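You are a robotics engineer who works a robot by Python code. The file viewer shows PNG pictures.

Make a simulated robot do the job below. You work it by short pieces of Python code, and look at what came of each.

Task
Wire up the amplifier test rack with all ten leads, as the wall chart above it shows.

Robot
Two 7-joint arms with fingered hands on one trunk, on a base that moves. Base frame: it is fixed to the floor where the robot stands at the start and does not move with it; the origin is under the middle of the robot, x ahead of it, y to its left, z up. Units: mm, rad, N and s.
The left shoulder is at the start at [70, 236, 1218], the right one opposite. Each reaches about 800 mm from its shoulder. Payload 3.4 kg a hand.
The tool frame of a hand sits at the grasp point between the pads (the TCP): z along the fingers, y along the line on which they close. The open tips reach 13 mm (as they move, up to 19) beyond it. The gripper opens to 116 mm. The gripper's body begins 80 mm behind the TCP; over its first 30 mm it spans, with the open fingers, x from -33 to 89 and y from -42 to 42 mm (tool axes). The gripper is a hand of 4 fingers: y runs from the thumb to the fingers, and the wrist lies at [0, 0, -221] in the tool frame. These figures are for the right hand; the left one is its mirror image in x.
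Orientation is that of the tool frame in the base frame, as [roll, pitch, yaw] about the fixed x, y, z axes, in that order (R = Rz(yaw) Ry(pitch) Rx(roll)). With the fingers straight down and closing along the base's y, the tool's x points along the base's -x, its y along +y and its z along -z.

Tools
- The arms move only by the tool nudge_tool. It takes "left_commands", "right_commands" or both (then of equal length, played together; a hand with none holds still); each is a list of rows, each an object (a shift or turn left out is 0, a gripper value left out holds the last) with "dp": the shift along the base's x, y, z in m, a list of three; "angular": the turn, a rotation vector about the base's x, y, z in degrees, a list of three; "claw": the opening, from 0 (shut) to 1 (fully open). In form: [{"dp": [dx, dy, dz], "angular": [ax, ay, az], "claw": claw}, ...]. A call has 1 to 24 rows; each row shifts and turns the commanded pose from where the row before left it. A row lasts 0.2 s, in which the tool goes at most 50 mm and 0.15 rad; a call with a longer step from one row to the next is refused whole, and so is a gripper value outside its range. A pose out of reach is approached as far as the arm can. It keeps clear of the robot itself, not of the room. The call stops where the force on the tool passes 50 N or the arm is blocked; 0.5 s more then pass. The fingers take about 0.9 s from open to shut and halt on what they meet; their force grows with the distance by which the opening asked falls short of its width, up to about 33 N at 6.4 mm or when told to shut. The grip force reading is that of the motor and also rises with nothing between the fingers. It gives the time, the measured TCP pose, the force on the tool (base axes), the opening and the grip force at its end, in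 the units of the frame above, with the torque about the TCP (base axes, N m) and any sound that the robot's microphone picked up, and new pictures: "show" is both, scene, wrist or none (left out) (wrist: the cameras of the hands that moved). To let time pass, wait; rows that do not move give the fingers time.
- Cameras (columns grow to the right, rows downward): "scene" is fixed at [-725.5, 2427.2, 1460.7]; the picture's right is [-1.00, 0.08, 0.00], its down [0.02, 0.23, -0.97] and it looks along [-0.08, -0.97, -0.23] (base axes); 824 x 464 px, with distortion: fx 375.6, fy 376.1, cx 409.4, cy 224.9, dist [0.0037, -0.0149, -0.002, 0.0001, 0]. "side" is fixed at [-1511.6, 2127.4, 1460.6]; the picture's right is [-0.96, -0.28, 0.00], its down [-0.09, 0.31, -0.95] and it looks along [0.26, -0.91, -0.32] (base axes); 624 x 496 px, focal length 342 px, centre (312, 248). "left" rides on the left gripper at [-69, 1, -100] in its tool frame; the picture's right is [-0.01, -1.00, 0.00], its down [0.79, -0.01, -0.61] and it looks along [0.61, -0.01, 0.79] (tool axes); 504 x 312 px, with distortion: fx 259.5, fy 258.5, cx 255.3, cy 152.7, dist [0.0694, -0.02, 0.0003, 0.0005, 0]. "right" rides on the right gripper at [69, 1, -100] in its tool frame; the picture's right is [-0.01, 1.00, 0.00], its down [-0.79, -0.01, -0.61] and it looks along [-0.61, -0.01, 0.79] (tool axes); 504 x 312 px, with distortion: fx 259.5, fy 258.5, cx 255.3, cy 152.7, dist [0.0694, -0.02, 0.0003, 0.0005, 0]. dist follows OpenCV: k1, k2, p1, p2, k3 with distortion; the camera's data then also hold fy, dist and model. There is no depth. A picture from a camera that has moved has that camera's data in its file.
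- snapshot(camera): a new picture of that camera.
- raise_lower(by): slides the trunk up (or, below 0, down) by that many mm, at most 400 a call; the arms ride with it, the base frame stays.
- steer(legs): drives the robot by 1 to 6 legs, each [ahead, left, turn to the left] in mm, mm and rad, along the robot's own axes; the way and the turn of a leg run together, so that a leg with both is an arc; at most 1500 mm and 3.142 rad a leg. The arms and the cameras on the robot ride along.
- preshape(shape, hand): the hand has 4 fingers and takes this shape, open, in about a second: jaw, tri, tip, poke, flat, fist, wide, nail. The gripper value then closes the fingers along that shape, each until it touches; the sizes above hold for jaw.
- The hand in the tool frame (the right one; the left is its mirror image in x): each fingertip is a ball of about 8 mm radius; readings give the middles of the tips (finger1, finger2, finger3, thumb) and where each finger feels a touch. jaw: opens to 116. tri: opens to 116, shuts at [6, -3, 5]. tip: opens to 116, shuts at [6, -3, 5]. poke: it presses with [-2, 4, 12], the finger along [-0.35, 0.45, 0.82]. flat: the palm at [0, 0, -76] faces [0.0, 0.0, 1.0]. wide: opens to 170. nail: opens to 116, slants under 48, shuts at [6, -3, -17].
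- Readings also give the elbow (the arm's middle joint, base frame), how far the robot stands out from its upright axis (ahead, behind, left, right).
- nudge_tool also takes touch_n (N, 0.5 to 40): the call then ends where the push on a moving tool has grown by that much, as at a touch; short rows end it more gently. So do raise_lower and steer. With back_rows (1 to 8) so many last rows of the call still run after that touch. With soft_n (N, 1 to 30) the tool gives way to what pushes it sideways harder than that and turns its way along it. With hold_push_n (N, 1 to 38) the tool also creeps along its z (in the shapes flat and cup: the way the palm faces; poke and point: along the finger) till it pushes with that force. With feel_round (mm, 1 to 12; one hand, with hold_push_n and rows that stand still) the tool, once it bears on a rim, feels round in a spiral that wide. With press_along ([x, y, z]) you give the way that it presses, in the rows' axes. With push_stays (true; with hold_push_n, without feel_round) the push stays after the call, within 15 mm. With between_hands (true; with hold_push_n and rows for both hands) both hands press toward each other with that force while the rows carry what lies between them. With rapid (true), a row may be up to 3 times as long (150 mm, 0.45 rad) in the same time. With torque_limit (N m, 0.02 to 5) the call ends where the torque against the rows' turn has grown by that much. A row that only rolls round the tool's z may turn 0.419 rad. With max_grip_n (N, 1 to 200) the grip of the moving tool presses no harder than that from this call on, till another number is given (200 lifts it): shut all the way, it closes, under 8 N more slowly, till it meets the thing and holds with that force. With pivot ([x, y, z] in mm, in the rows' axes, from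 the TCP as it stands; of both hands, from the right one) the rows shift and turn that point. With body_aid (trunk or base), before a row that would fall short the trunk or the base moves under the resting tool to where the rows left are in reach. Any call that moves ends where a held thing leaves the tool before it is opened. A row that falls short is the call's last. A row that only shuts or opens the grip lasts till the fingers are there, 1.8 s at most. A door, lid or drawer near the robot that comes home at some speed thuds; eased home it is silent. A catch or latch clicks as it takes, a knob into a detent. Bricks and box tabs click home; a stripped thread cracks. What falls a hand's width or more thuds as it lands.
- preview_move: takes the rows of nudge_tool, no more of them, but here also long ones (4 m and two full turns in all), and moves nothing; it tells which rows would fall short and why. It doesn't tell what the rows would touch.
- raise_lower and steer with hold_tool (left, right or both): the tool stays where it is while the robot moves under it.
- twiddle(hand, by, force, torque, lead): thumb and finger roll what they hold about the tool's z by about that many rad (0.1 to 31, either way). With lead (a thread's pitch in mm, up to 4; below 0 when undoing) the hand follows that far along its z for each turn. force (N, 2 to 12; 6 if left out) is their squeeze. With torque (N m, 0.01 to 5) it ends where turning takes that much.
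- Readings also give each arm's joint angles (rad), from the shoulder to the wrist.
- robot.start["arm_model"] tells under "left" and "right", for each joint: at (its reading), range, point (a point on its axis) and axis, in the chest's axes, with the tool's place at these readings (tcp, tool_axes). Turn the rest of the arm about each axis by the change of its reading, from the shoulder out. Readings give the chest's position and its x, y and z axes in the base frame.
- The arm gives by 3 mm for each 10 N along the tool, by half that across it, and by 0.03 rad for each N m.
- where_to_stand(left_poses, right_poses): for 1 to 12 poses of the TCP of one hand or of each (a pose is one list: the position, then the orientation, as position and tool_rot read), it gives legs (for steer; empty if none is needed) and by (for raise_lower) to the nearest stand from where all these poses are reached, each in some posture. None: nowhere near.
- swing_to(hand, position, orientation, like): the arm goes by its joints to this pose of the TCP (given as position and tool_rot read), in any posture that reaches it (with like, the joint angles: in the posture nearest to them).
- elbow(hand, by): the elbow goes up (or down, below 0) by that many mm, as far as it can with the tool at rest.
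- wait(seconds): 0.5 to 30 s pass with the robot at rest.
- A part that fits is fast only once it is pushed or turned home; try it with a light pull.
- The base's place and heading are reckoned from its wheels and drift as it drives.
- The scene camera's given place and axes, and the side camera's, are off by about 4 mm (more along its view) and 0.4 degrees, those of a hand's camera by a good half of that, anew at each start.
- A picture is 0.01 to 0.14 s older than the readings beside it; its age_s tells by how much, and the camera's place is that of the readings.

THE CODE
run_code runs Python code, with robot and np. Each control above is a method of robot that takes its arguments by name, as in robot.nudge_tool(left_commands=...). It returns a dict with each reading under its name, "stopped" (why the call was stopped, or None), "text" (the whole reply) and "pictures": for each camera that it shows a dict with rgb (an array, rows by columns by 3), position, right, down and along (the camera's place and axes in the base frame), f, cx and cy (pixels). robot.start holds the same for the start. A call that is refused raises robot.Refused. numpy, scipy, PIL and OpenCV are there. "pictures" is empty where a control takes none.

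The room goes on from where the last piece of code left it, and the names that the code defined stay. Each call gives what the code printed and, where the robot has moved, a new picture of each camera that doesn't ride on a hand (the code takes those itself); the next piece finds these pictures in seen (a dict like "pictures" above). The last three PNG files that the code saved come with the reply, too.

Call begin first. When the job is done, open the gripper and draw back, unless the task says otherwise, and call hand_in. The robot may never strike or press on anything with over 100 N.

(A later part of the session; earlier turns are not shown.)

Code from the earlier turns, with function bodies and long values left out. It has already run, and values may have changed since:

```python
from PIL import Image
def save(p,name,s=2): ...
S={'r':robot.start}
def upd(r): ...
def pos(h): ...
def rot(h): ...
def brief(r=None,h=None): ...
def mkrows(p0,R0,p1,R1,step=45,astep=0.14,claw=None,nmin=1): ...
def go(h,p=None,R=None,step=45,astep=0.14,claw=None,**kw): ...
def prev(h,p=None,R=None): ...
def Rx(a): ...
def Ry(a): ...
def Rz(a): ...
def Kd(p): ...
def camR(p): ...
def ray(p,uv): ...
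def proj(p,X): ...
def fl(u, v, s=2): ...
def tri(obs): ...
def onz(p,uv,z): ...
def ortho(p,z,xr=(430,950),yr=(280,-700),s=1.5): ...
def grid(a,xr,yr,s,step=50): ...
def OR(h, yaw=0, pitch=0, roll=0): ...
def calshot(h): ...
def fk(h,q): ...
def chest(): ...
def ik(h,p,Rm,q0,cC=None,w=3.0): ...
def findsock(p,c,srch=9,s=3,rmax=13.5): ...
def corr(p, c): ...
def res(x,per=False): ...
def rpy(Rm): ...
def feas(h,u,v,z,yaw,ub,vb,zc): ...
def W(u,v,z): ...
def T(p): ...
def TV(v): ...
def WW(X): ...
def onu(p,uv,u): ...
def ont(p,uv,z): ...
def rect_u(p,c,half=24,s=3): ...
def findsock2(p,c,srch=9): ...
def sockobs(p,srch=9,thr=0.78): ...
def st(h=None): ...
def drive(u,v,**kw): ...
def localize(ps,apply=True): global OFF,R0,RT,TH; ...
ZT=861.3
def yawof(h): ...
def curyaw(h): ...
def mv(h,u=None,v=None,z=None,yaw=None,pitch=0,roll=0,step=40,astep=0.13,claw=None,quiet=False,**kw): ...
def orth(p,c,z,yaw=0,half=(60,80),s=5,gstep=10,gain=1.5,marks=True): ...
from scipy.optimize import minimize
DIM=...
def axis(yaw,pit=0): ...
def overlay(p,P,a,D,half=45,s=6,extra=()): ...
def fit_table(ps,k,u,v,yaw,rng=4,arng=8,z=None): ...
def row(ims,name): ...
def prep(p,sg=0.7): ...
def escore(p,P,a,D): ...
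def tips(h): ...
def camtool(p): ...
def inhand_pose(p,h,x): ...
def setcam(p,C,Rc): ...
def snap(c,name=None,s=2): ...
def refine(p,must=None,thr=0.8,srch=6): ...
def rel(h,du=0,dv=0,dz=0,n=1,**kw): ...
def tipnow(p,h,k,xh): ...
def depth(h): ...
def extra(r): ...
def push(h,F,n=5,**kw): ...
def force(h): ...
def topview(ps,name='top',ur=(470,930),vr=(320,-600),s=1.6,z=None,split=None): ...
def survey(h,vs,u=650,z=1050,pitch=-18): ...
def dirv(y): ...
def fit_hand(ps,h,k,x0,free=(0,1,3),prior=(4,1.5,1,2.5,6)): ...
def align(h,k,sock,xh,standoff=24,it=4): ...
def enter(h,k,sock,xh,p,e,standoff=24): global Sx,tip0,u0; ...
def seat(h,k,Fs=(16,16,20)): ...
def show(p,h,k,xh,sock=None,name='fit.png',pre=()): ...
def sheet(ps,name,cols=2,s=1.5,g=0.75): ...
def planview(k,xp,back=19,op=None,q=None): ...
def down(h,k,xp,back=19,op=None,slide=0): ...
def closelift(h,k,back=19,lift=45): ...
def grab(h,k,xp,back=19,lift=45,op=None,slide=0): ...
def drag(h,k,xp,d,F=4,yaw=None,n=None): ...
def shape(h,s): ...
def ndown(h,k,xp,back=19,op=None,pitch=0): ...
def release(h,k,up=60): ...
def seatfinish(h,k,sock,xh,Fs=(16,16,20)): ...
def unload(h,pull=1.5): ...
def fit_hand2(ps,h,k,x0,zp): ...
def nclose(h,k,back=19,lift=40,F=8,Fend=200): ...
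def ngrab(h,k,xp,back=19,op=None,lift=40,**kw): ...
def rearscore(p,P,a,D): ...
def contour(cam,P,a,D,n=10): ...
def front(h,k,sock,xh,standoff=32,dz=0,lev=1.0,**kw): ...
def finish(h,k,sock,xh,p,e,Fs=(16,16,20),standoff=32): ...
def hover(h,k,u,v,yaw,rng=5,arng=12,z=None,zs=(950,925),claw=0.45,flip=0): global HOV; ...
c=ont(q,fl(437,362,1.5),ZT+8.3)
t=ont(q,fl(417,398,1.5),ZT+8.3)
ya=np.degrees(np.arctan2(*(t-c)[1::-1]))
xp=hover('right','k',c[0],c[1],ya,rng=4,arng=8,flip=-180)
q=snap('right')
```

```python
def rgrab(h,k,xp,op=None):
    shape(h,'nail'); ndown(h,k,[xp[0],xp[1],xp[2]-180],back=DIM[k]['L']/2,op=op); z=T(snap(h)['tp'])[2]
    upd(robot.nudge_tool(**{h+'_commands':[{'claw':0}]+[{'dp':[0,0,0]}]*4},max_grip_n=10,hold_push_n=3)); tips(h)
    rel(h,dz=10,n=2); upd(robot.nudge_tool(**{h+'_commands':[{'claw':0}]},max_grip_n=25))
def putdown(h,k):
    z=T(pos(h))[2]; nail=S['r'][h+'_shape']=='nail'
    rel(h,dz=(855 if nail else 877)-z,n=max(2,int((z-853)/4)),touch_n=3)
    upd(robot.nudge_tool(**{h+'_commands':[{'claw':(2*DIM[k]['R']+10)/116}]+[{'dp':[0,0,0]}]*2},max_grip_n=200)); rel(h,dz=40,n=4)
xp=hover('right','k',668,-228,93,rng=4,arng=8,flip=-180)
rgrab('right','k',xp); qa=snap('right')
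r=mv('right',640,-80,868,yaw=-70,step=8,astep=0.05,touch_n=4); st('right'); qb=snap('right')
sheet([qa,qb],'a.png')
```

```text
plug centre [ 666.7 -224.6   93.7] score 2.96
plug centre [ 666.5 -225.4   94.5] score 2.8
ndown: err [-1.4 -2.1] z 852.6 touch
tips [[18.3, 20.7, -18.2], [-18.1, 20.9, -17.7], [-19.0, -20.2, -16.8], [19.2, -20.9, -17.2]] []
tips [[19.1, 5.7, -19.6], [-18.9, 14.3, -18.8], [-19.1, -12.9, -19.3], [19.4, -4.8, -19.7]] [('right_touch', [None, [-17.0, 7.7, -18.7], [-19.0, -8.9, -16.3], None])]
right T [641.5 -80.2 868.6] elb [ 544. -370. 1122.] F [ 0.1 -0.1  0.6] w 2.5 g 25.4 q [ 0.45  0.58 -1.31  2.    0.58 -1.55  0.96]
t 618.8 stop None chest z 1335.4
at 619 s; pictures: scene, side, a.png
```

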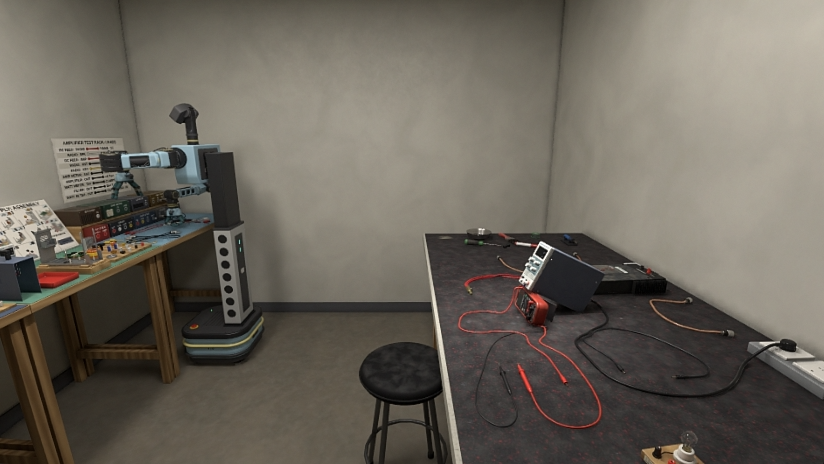

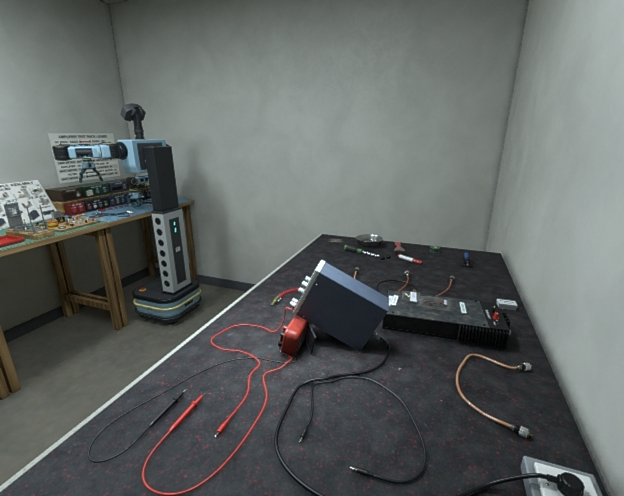

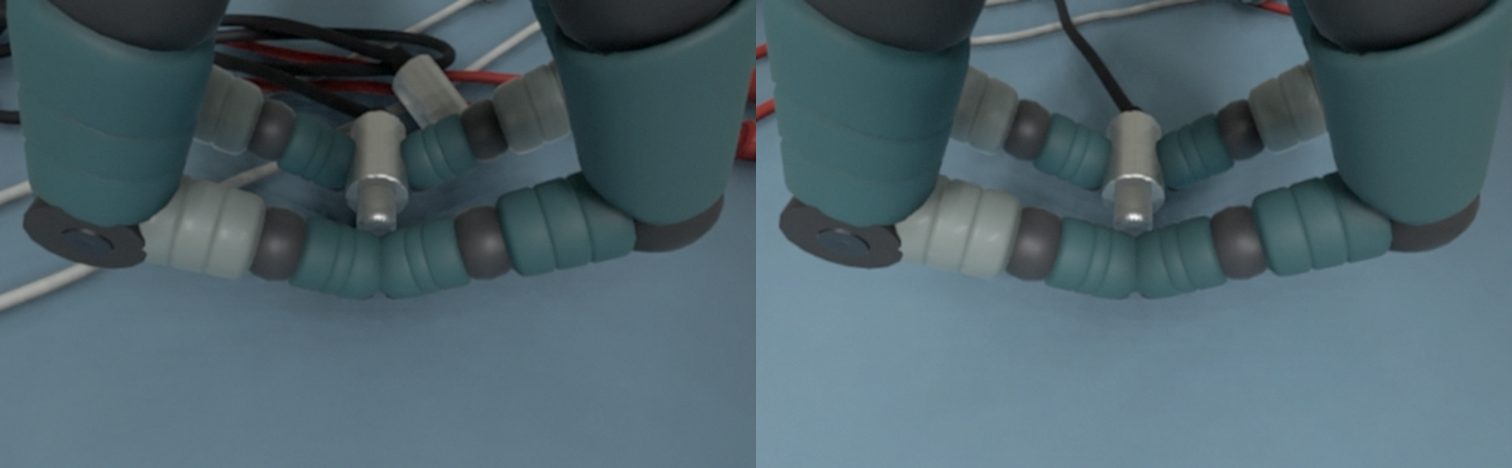

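```python
r=mv('right',665,-20,868,yaw=-85,step=8,astep=0.05,touch_n=4); st('right')
putdown('right','k'); mv('right',690,-120,1000,yaw=-40)
SR=survey('right',[-200],z=1040,u=640); topview(SR,ur=(530,930),vr=(40,-450),s=2.2)
```

```text
right T [665.4 -19.4 866. ] elb [ 559. -305. 1101.] F [ 0.5 -0.2 -0.3] w 2.5 g 24.8 q [ 0.47  0.34 -1.28  1.79  0.54 -1.6   1.18]
t 622.4 stop None chest z 1335.8
at 633 s; pictures: scene, side, top.png
```

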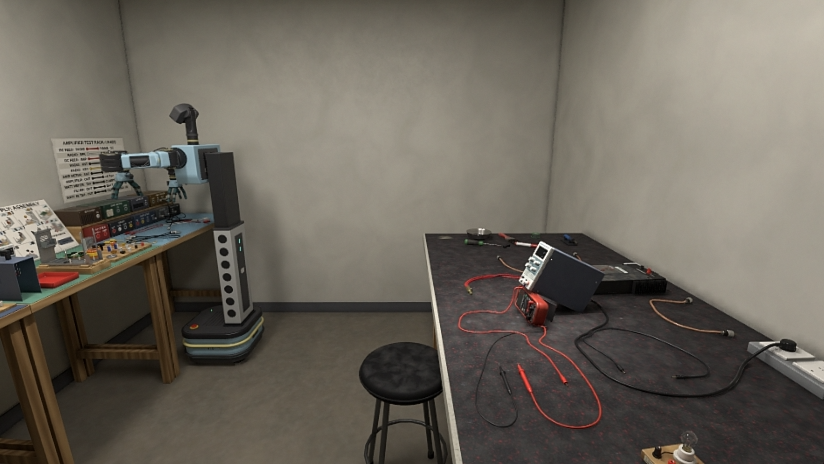

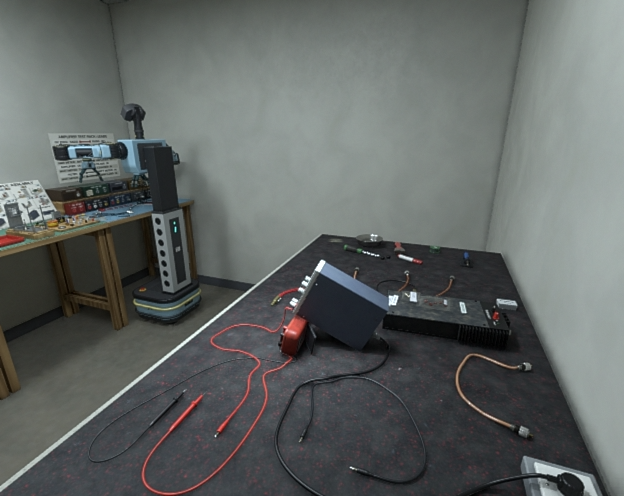

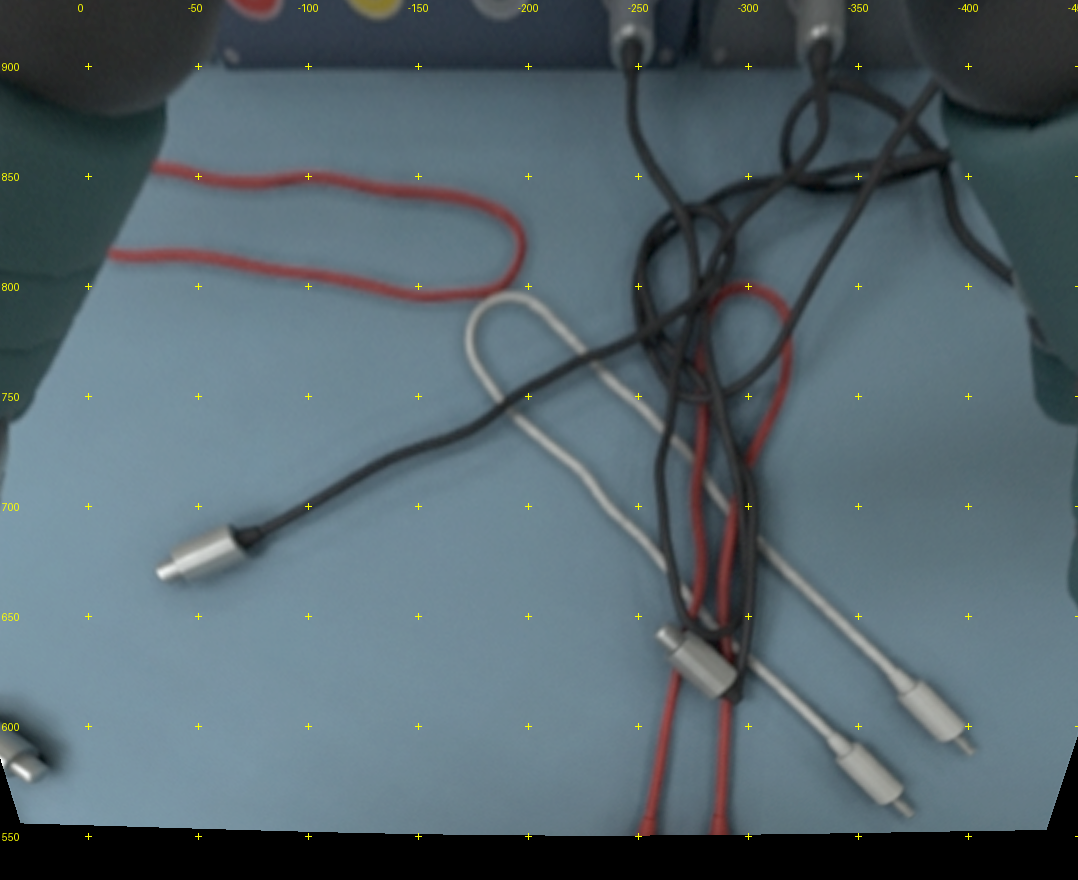

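```python
mv('right',740,-290,970,yaw=0,pitch=0,claw=1); pa=snap('right')
mv('right',770,-210,960,yaw=-90,pitch=5); pb=snap('right')
mv('right',660,-230,960,yaw=-80,pitch=0); pc=snap('right')
def crop(p,box,s=3,g=0.6):
    im=Image.fromarray((255*(p['rgb']/255.)**g).astype(np.uint8)).rotate(180).crop(box); return im.resize((int(im.width*s),int(im.height*s)),Image.LANCZOS)
row([crop(pa,(150,40,360,312),2.5),crop(pb,(120,40,380,312),2.5),crop(pc,(150,40,360,312),2.5)],'a.png')
```

```text
at 640 s; pictures: scene, side, a.png
```

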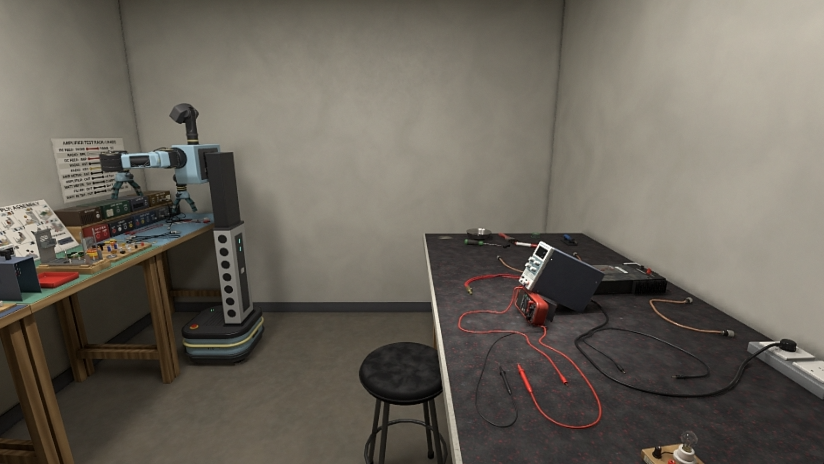

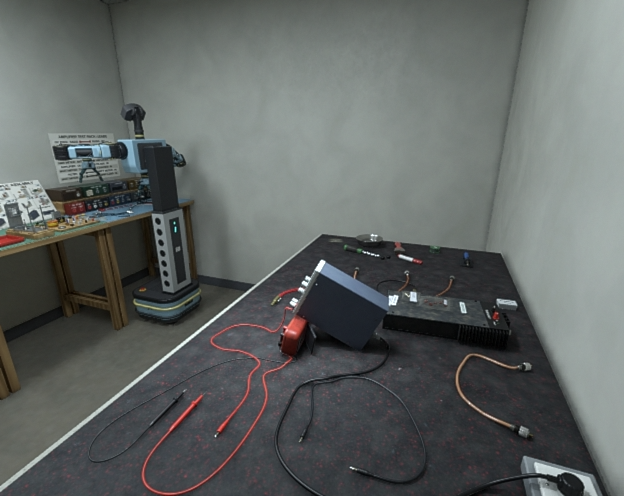

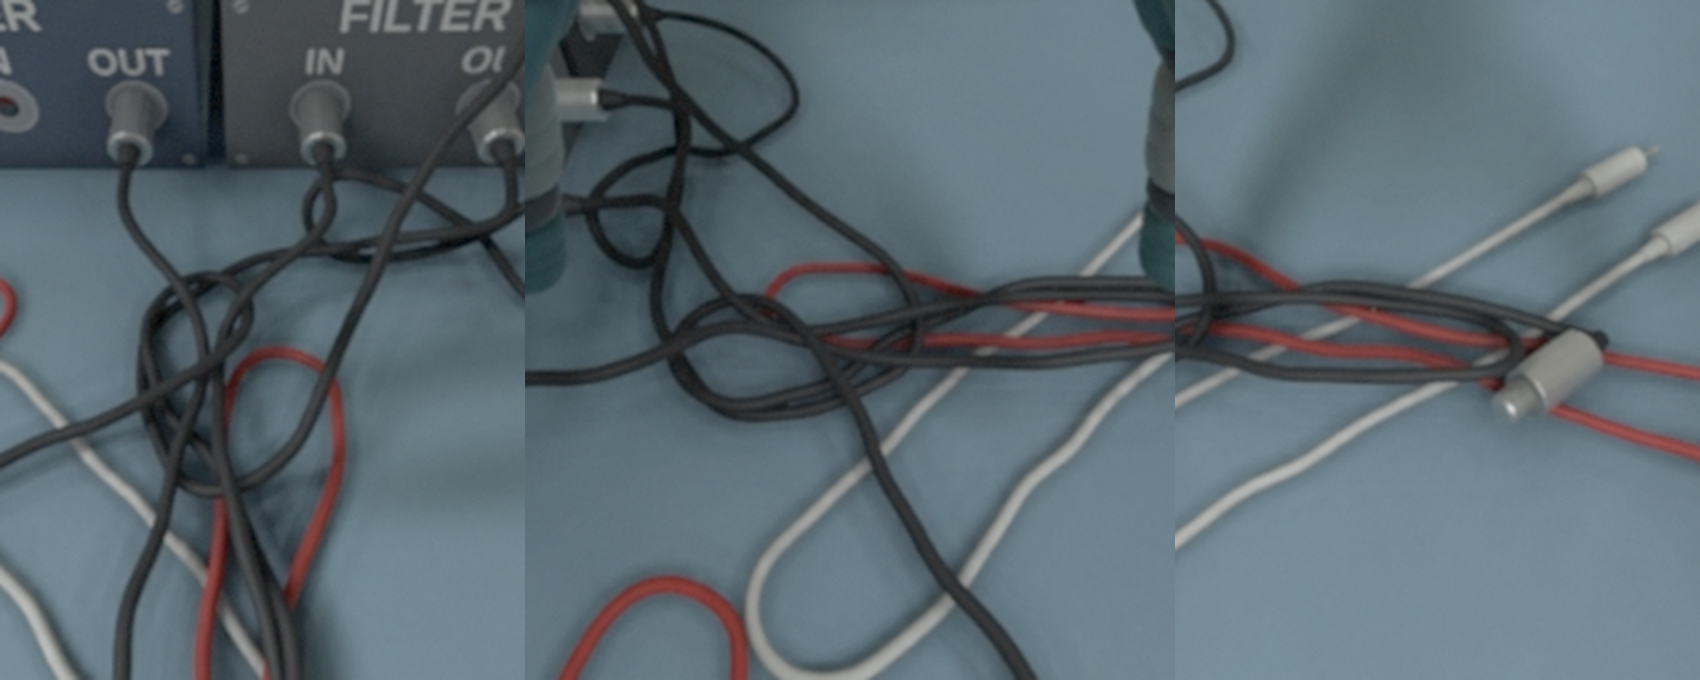

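```python
def fit_dims(ps,k,xp):
    D=DIM[k]
    def mk(y): return dict(R=y[0],L=y[1],r=y[2],l=y[3])
    def f(y):
        D2=mk(y); t=0
        for i,p in enumerate(ps):
            x=y[4+3*i:7+3*i]; a=axis(x[2]); t-=escore(p,W(x[0],x[1],ZT+y[0])+a*y[1]/2,a,D2)
        return t/len(ps)
    y0=np.r_[D['R'],D['L'],D['r'],D['l'],np.tile(xp,len(ps))]
    for it in range(2):
        s=minimize(f,y0,method='Powell',options=dict(xtol=.02,ftol=1e-3)); y0=s.x
    print('dims',np.round(y0,1),round(-s.fun,2)); y=y0
    return y,[overlay(p,W(y[4+3*i],y[5+3*i],ZT+y[0])+axis(y[6+3*i])*y[1]/2,axis(y[6+3*i]),mk(y),half=40,s=5) for i,p in enumerate(ps)]
mv('right',580,-240,930,yaw=-40,claw=0.6)
mv('right',540,-254,915,yaw=-10,claw=0.6); st('right'); pa=snap('right')
mv('right',545,-210,905,yaw=-85); st('right'); pb=snap('right')
row([orth(pa,(540,-270),ZT+6,0,half=(45,50),s=5,gain=1.3),orth(pb,(540,-270),ZT+6,0,half=(45,50),s=5,gain=1.3)],'a.png')
```

```text
OFF TARGET right 35.1 [ 571. -243.  926.] [ 0.21  1.37 -1.14  2.51  0.67 -1.26  0.26]
right T [ 571.4 -242.8  925.9] elb [ 462. -505. 1262.] F [ 0.3  1.1 -0.5] w 68.1 g 0.0 q [ 0.21  1.37 -1.14  2.51  0.67 -1.26  0.26]
t 642.8 stop None chest z 1337.4
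right T [ 545.3 -209.1  904.1] elb [ 455. -486. 1215.] F [-0.1 -0.4 -0.1] w 68.1 g 0.0 q [ 0.08  1.2  -1.16  2.49  0.48 -1.36  1.22]
t 644.8 stop None chest z 1336.4
at 645 s; pictures: scene, side, a.png
```

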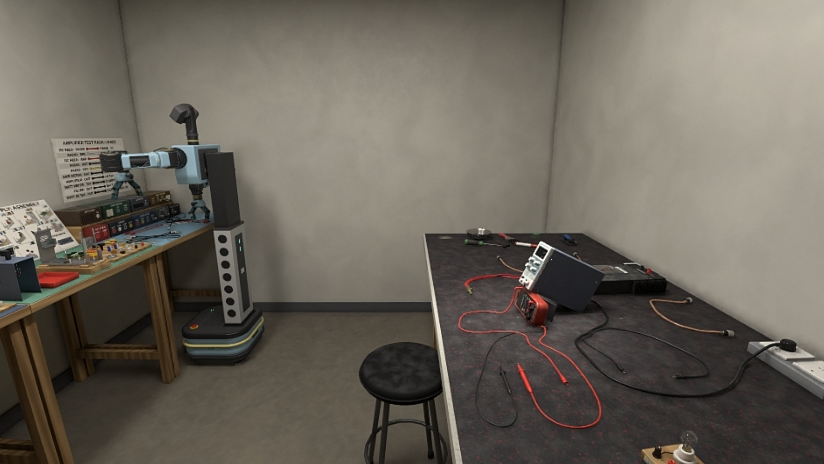

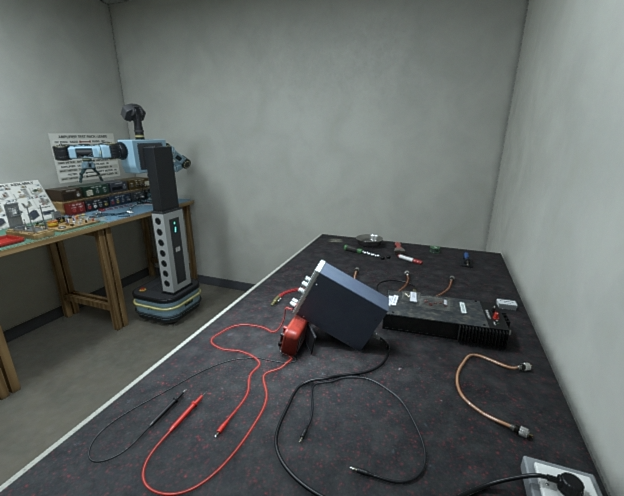

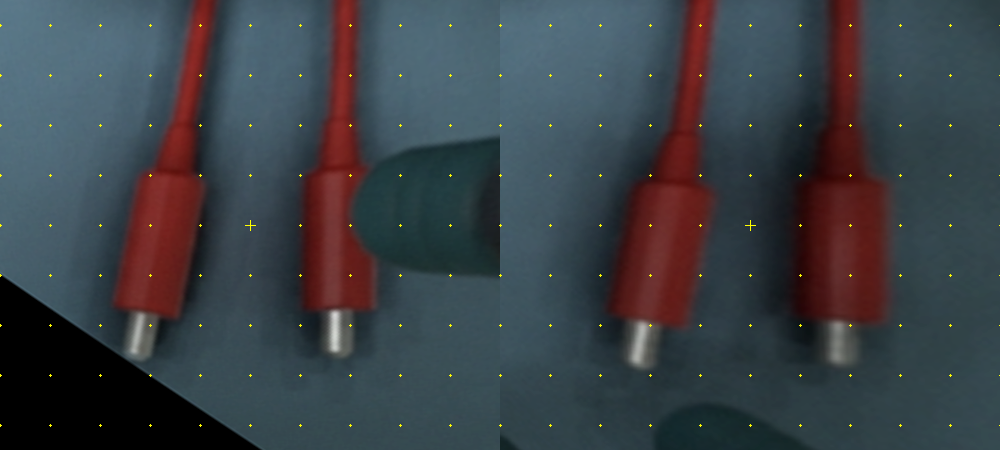

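```python
DIM['r']=dict(R=6.5,L=28.,r=2.75,l=9.5,ch=0.6)
mv('right',660,-220,1000,yaw=0)
drive(250,-5)
mv('right',720,-200,1030,yaw=0,pitch=20,claw=1); ps=[snap('right')]
mv('left',720,130,1030,yaw=0,pitch=20,claw=1); ps.append(snap('left')); localize(ps)
mv('left',620,250,1080,yaw=0)
xp=hover('right','r',535,-252,170.5,rng=4,arng=4,flip=-180); row(HOV[:2],'a.png'); st()
```

```text
base [248.1  -5.2] -0.07 None [422.0, 263.0, 534.0, 548.0]
loc [-1.178 -0.006 -0.213 -0.   ] [5, 7] cost 0.9
OFF TARGET right 33.2 [ 545. -241. 1011.] [ 0.51  1.33 -0.96  2.51  1.05 -1.48 -0.3 ]
plug centre [ 536.6 -250.6  169.1] score 4.15
plug centre [ 536.1 -250.6  168.8] score 4.23
left T [ 621.9  249.3 1079.5] elb [ 427.  484. 1326.] F [0.5 0.1 0.3] w 116.3 g 0.0 q [ 1.43  1.27 -1.54  2.24  1.47 -1.51 -0.6 ]
right T [ 514.2 -246.5  925. ] elb [ 370. -497. 1243.] F [ 0.5 -0.3 -0.2] w 51.2 g 0.0 q [ 0.34  1.28 -1.1   2.38  0.81 -1.31 -0.26]
t 658.9 stop None chest z 1337.6
at 659 s; pictures: scene, side, a.png
```

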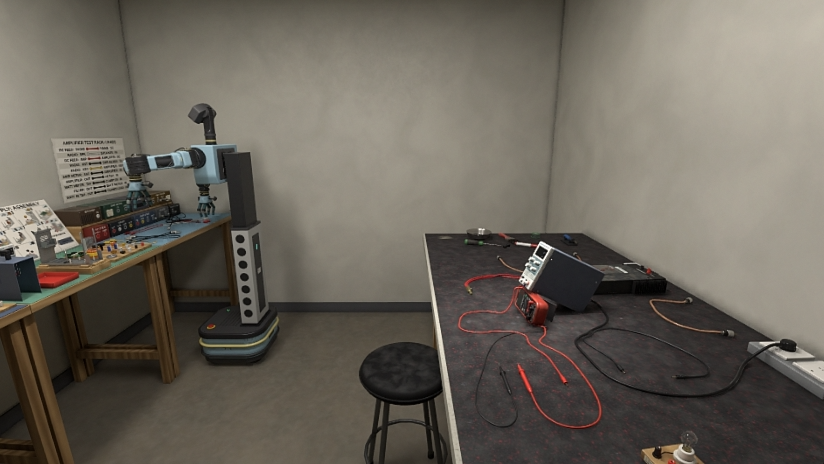

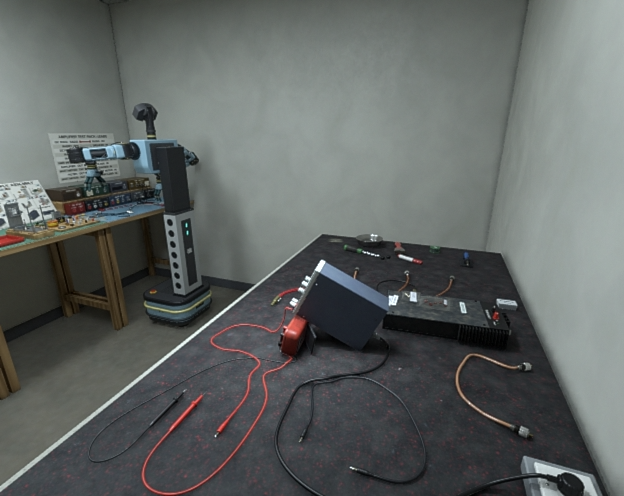

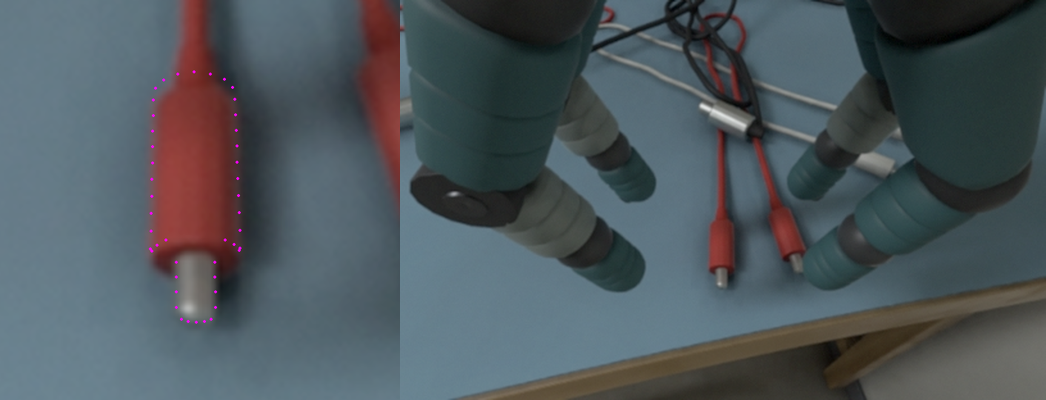

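```python
def spread(h,k,xp,to=62,back=None,flip=0):
    shape(h,'jaw'); D=DIM[k]; back=D['L']/2 if back is None else back
    down(h,k,[xp[0],xp[1],xp[2]+flip],back=back,op=2*D['R']+7)
    rel(h,dz=1.2); op0=2*D['R']+7
    upd(robot.nudge_tool(**{h+'_commands':[{'claw':float(o)/116} for o in np.linspace(op0+6,to,5)]}))
    upd(robot.nudge_tool(**{h+'_commands':[{'claw':(to-10)/116}]})); rel(h,dz=45,n=4)
spread('right','r',xp,flip=-180); q=snap('right')
xp,ims=fit_table([q],'r',*xp,rng=3,arng=4)
rgrab('right','r',xp); qa=snap('right'); tips('right')
r=mv('right',525,-170,866,yaw=-50,step=8,astep=0.05,touch_n=4); st('right'); qb=snap('right'); tips('right')
sheet([q,qa,qb],'a.png',cols=3,s=1)
```

```text
down: err [-0.6  0.2] z 874.6 touch
plug centre [ 536.9 -249.8  169. ] score 4.56
ndown: err [-0.1 -2.2] z 852.1 touch
tips [[19.0, 18.4, -17.4], [-18.6, 20.1, -18.2], [-18.2, -19.6, -17.2], [18.3, -18.8, -17.9]] [('right_touch', [[16.6, 17.9, -7.5], [-19.2, 16.5, -7.4], None, None])]
tips [[18.8, 4.5, -18.6], [-19.3, 10.7, -17.4], [-19.3, -11.6, -17.5], [18.3, -5.5, -18.6]] [('right_touch', [None, [-18.2, 6.6, -15.6], [-18.9, -5.3, -17.4], None])]
tips [[19.1, 4.8, -19.8], [-18.9, 8.8, -19.0], [-19.7, -10.0, -19.0], [19.0, -4.1, -19.8]] [('right_touch', [None, [-19.9, 5.0, -12.2], [-21.1, -5.4, -11.4], None])]
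right T [ 524.2 -171.7  866.9] elb [ 377. -431. 1149.] F [ 1.1 -1.   0.4] w 1.4 g 24.8 q [ 0.22  0.86 -1.07  2.14  0.58 -1.46  0.42]
t 686.8 stop None chest z 1337.1
tips [[19.1, 4.8, -19.8], [-18.9, 8.8, -19.0], [-19.7, -10.0, -19.0], [19.0, -4.1, -19.8]] [('right_touch', [None, [-19.9, 5.6, -12.4], [-19.6, -6.0, -12.7], None])]
at 687 s; pictures: scene, side, a.png
```

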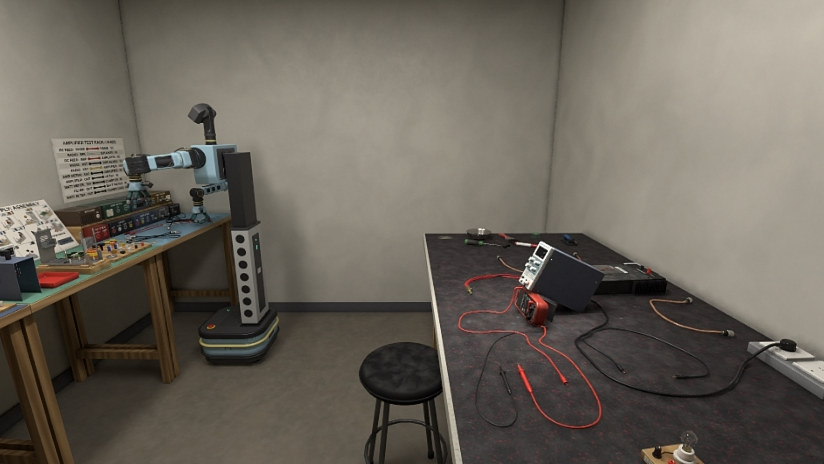

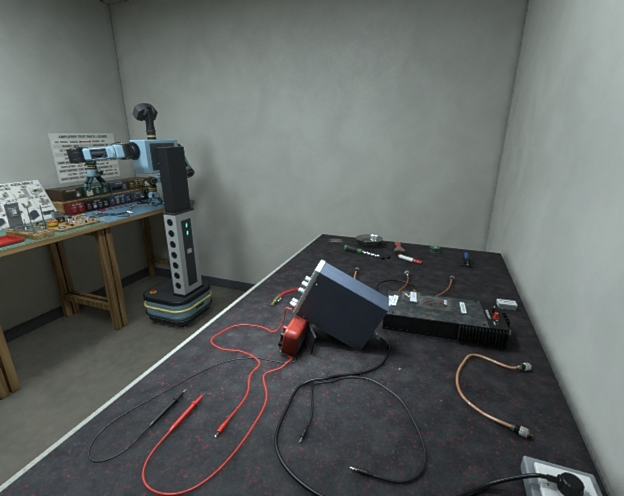

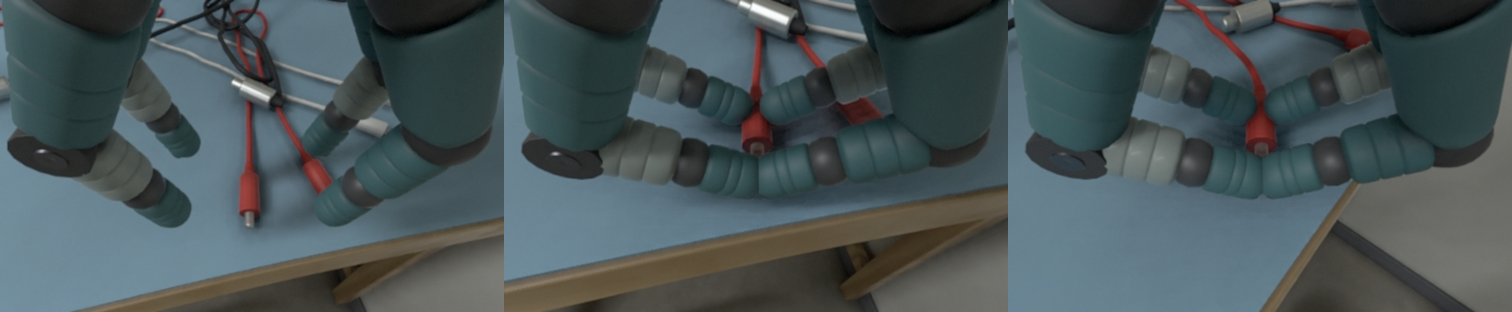

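```python
r=mv('right',530,-90,885,yaw=-20,step=8,astep=0.05,touch_n=4); st('right'); tips('right')
mv('left',540,150,1000,yaw=-100,pitch=20); mv('left',540,90,950,yaw=-105,pitch=30); st('left')
pl=snap('left'); pr=snap('right')
xr=np.array([5.,0,-12,180,0])
P,a=inhand_pose(pr,'right',xr)
row([overlay(pr,P,a,DIM['r'],half=50,s=4),overlay(pl,P,a,DIM['r'],half=50,s=8).crop((0,200,800,600))],'a.png')
```

```text
right T [531.6 -87.7 884.3] elb [ 427. -381. 1121.] F [ 1.  -0.   0.1] w 1.4 g 25.1 q [ 0.4   0.61 -1.23  2.06  0.57 -1.6   0.05]
t 690.8 stop None chest z 1337.9
tips [[19.1, 4.8, -19.8], [-18.9, 8.8, -19.0], [-19.7, -10.0, -19.0], [19.0, -4.1, -19.8]] [('right_touch', [None, [-19.4, 5.2, -13.4], [-19.1, -5.5, -13.1], None])]
left T [537.6  90.9 949.1] elb [ 457.  458. 1257.] F [ 0.5  0.7 -0.4] w 116.3 g 0.0 q [ 1.1   1.07 -1.78  2.2   1.37 -0.82 -2.35]
t 695.7 stop None chest z 1334.7
at 696 s; pictures: scene, side, a.png
```

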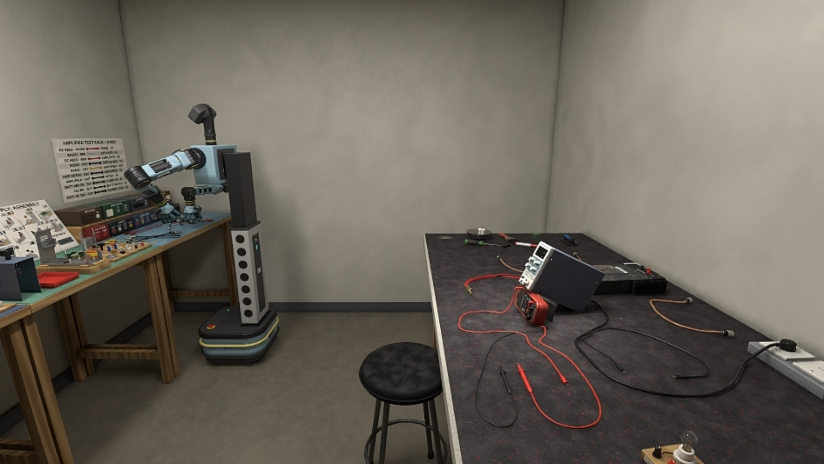

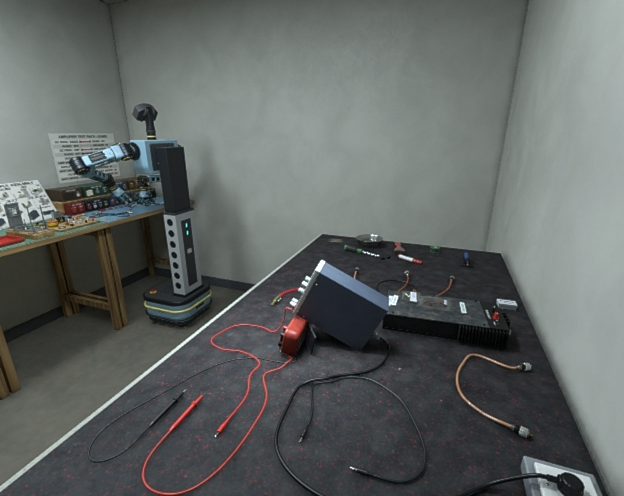

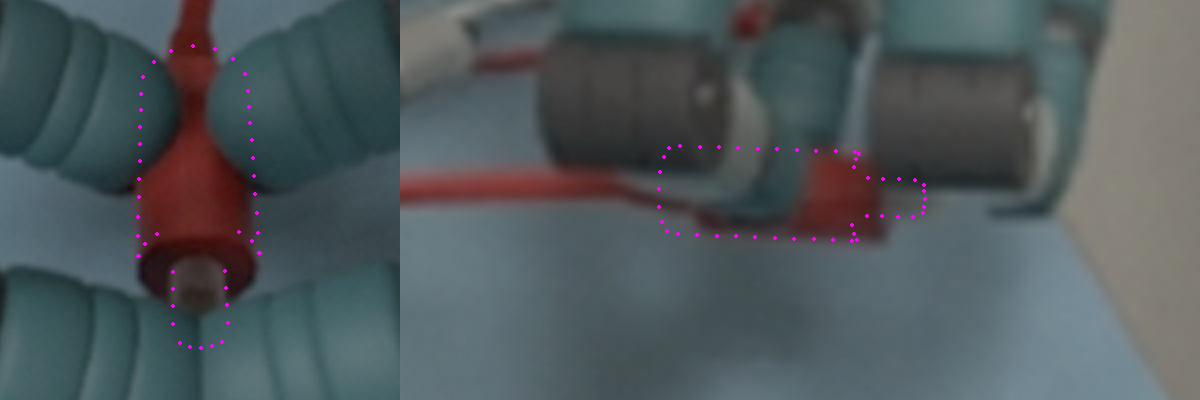

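```python
mv('left',560,200,1040,yaw=-60); mv('left',620,250,1080,yaw=0)
r=mv('right',520,-40,875,yaw=-75,step=8,astep=0.06,touch_n=4)
def putdown(h,k):
    z=T(pos(h))[2]; nail=S['r'][h+'_shape']=='nail'
    rel(h,dz=(854 if nail else 877)-z,n=max(2,int((z-853)/3)),touch_n=2.5)
    upd(robot.nudge_tool(**{h+'_commands':[{'claw':(2*DIM[k]['R']+10)/116}]+[{'dp':[0,0,0]}]*2},max_grip_n=200)); rel(h,dz=40,n=4)
putdown('right','r'); mv('right',600,-150,1000,yaw=-20)
SR=survey('right',[-220],z=1040,u=570); topview(SR,ur=(470,880),vr=(40,-450),s=2.1)
```

```text
at 716 s; pictures: scene, side, top.png
```

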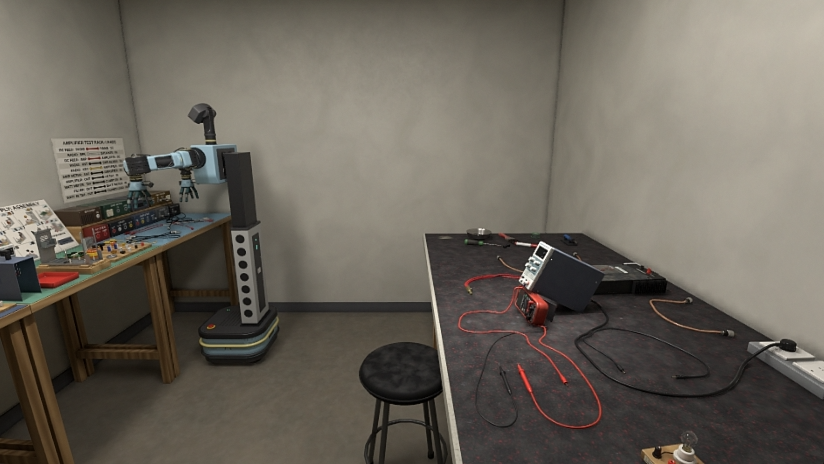

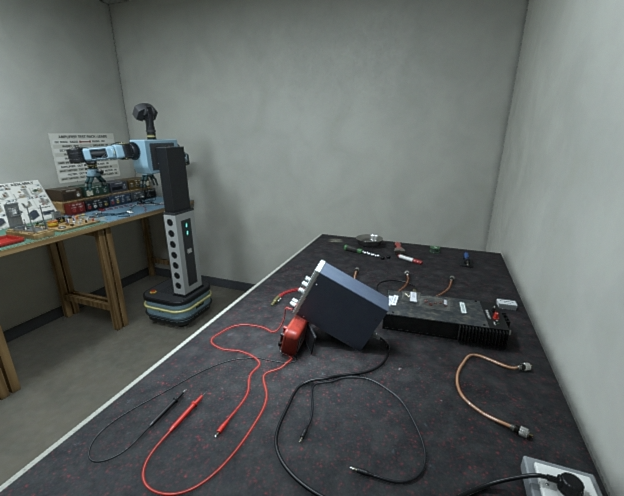

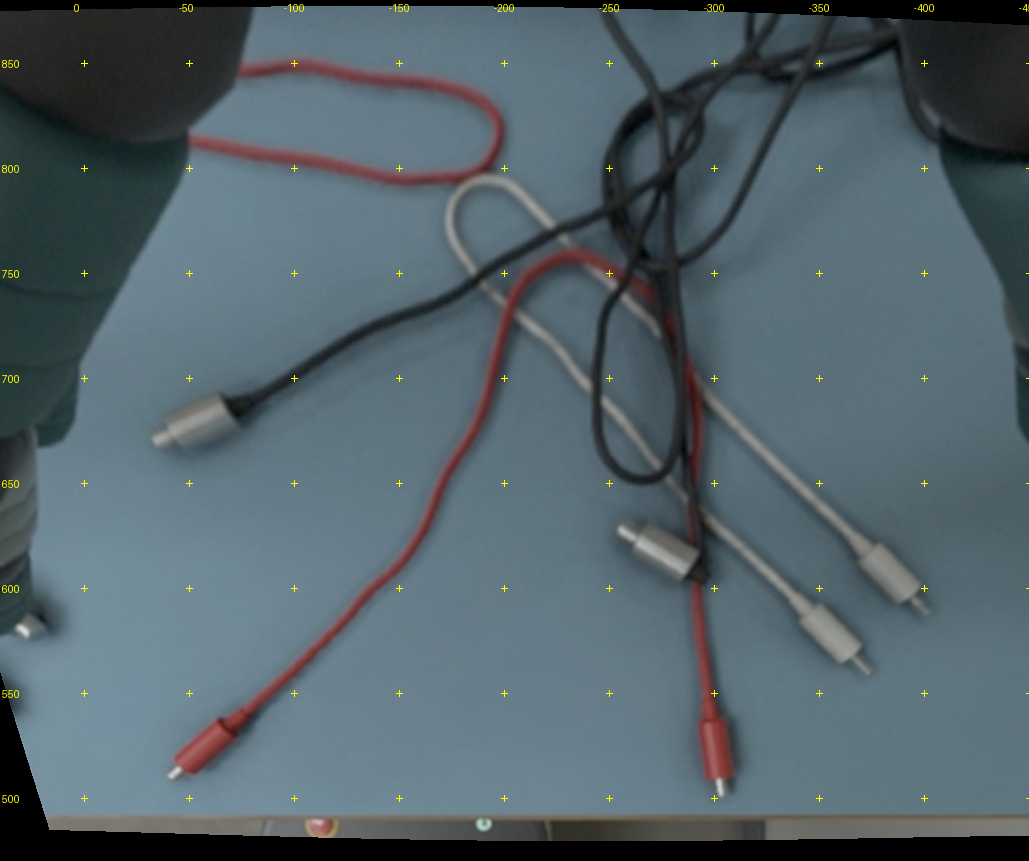

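```python
xp=hover('right','r',522,-301,186,rng=4,arng=4,flip=-180)
rgrab('right','r',xp); tips('right')
r=mv('right',500,-230,866,yaw=-30,step=8,astep=0.05,touch_n=4)
r=mv('right',505,-130,866,yaw=-55,step=8,astep=0.05,touch_n=4); st('right')
putdown('right','r'); mv('right',600,-180,1000,yaw=-20)
SR=survey('right',[-220],z=1040,u=570); topview(SR,ur=(470,880),vr=(40,-450),s=2.1)
```

```text
OFF TARGET right 42.0 [ 534. -282. 1019.] [ 0.53  1.54 -0.96  2.51  1.2  -1.35 -0.63]
plug centre [ 524.  -300.3  189.4] score 4.62
plug centre [ 525.2 -299.9  189.2] score 4.61
ndown: err [-0.1  0.6] z 851.9 touch
tips [[19.1, 18.6, -18.3], [-18.7, 18.7, -18.2], [-19.3, -18.7, -19.3], [19.4, -20.3, -18.0]] [('right_touch', [None, None, [-18.9, -16.8, -7.4], None])]
tips [[18.4, 5.5, -19.4], [-18.8, 11.3, -18.4], [-18.7, -12.4, -17.0], [19.9, -6.0, -18.4]] [('right_touch', [None, [-18.3, 6.4, -16.0], [-18.9, -5.4, -16.7], None])]
tips [[20.2, 3.5, -20.3], [-18.8, 9.6, -18.7], [-18.5, -9.0, -19.6], [19.3, -5.7, -19.3]] [('right_touch', [None, [-18.2, 5.2, -17.3], [-19.4, -5.2, -18.0], None])]
right T [ 504.3 -129.   866.6] elb [ 377. -406. 1122.] F [ 0.5 -1.8  0.4] w 1.6 g 25.5 q [ 0.19  0.73 -1.12  2.14  0.47 -1.54  0.58]
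t 740.6 stop None chest z 1337.8
at 750 s; pictures: scene, side, top.png
```

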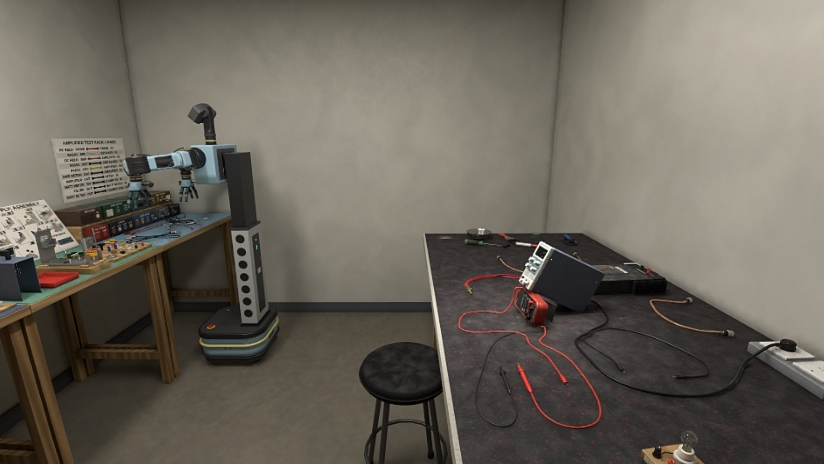

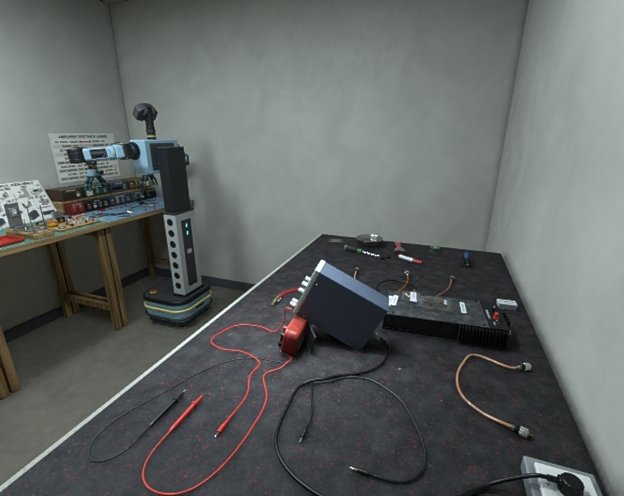

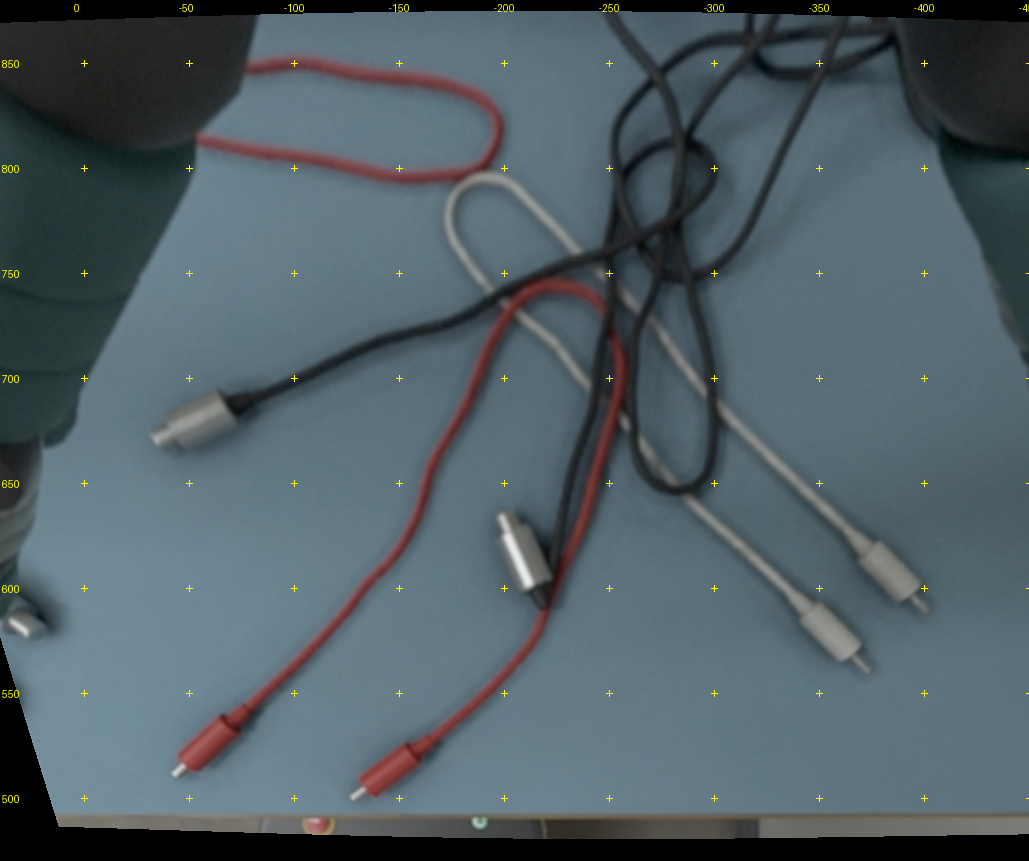

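```python
xp=hover('right','k',612,-211,25,rng=4,arng=8)
boot=xp[:2]-dirv(xp[2])*25
drag('right','k',xp,boot+dirv(110)*27-xp[:2],yaw=110,n=14)
mv('right',600,-230,960,yaw=90,claw=0.8); q=snap('right')
row([HOV[0],orth(q,(600,-200),ZT+6,0,half=(70,70),s=3,gain=1.3)],'a.png')
mv('right',680,-200,1030,yaw=0); drive(360,-5)
mv('right',770,-200,1040,yaw=0,pitch=15,claw=1); ps=[snap('right')]
mv('left',770,130,1040,yaw=0,pitch=15,claw=1); ps.append(snap('left')); localize(ps)
mv('left',720,250,1090,yaw=0)
```

```text
plug centre [ 611.7 -210.    26.9] score 2.88
plug centre [ 611.9 -210.1   27.4] score 2.74
touch z 885.2
right T [ 588.7 -214.8  884.9] elb [ 438. -460. 1214.] F [ 2.8 -0.5  4.7] w 1.8 g 0.1 q [ 0.71  1.01 -1.41  2.04  0.89 -1.26 -2.39]
t 762.2 stop None chest z 1337.5
base [359.   -5.9] -0.07 None [481.0, 263.0, 553.0, 500.0]
loc [ 0.766  0.215 -0.108 -0.   ] [5, 8] cost 1.3
at 774 s; pictures: scene, side, a.png
```

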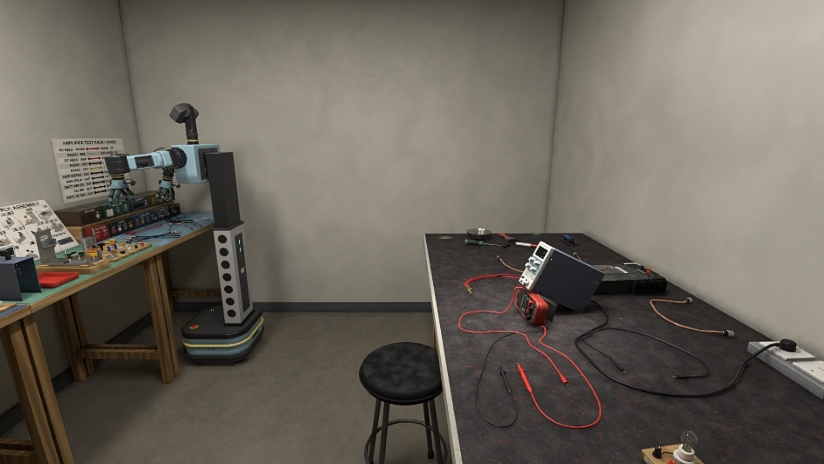

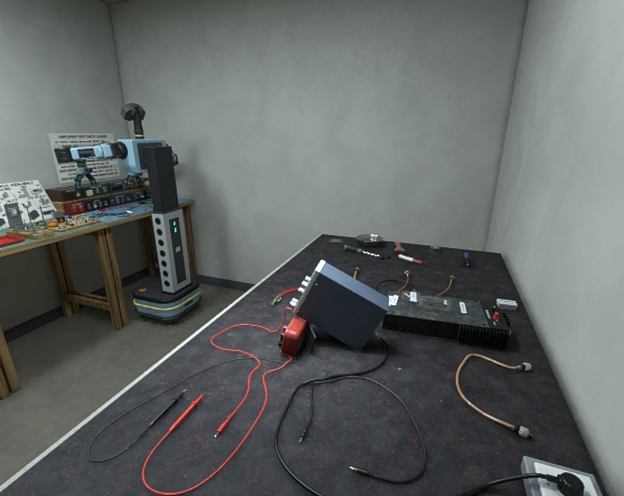

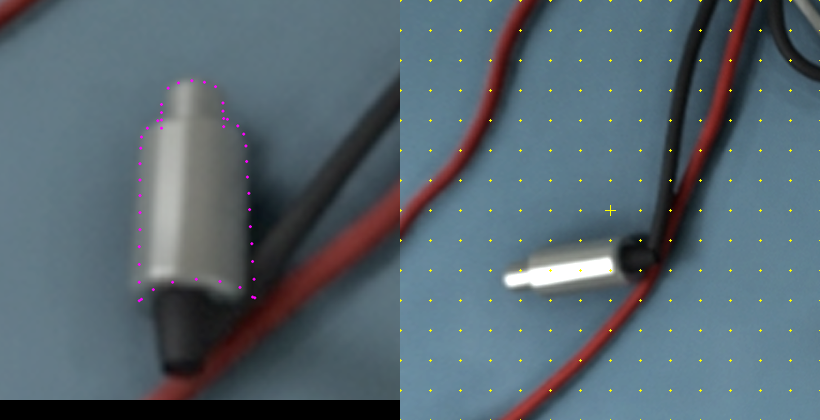

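```python
mv('right',700,-120,1000,yaw=60)
xp=hover('right','k',678,-55,114,rng=5,arng=8)
xh,q=ngrab('right','k',xp)
mv('right',700,-150,960,yaw=70,step=15,astep=0.08,touch_n=4)
mv('right',800,-260,985,yaw=0,step=15,astep=0.08,touch_n=4); st('right')
r=front('right','k','C_IN',xh,touch_n=3); st('right')
p,e=align('right','k','C_IN',xh,standoff=32); show(p,'right','k',xh,'C_IN',pre=[overlay(q,*inhand_pose(q,'right',xh),DIM['k'],half=50,s=4)])
```

```text
plug centre [676.6 -57.4 114.7] score 2.53
plug centre [676.6 -57.1 115.3] score 2.45
ndown: err [0.8 0.6] z 852.9 touch
tips [[18.7, 21.0, -18.4], [-19.0, 20.7, -17.7], [-19.0, -21.1, -18.3], [19.4, -21.2, -18.2]] [('right_touch', [None, [-19.2, 19.7, -8.3], None, None])]
tips [[18.5, 8.9, -18.3], [-18.7, 13.8, -17.8], [-19.3, -14.2, -18.3], [18.5, -8.5, -16.9]] [('right_touch', [None, [-18.4, 8.1, -17.8], [-19.2, -9.0, -18.6], [17.4, -4.8, -9.2]])]
tips [[19.2, 7.9, -18.5], [-18.7, 11.2, -19.1], [-19.2, -13.1, -19.2], [19.4, -7.3, -17.8]] [('right_touch', [None, [-17.4, 8.2, -18.8], [-18.5, -8.2, -18.3], None])]
in hand [ 37.5  -0.1 -18.8  -1.9   1.1] score 7.17
right T [ 802.7 -258.7  982.5] elb [ 570. -455. 1229.] F [-1.3  0.4  0.6] w 4.3 g 32.8 q [ 0.8   0.98 -1.05  1.86  1.14 -1.54 -0.78]
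t 805.9 stop None chest z 1339.5
right T [ 880.5 -282.2  980.7] elb [ 612. -418. 1225.] F [-1.   0.3 -1.1] w 4.3 g 32.8 q [ 0.92  0.79 -1.05  1.45  1.14 -1.56 -1.05]
t 809.7 stop None chest z 1338.5
align [ 2.2  1.3 -1.3] axis [ 0.1 -0.1] 3 | align [-0.5  0.1 -0.4] axis [0.1 0.1] 3 |
at 810 s; pictures: scene, side, fit.png
```

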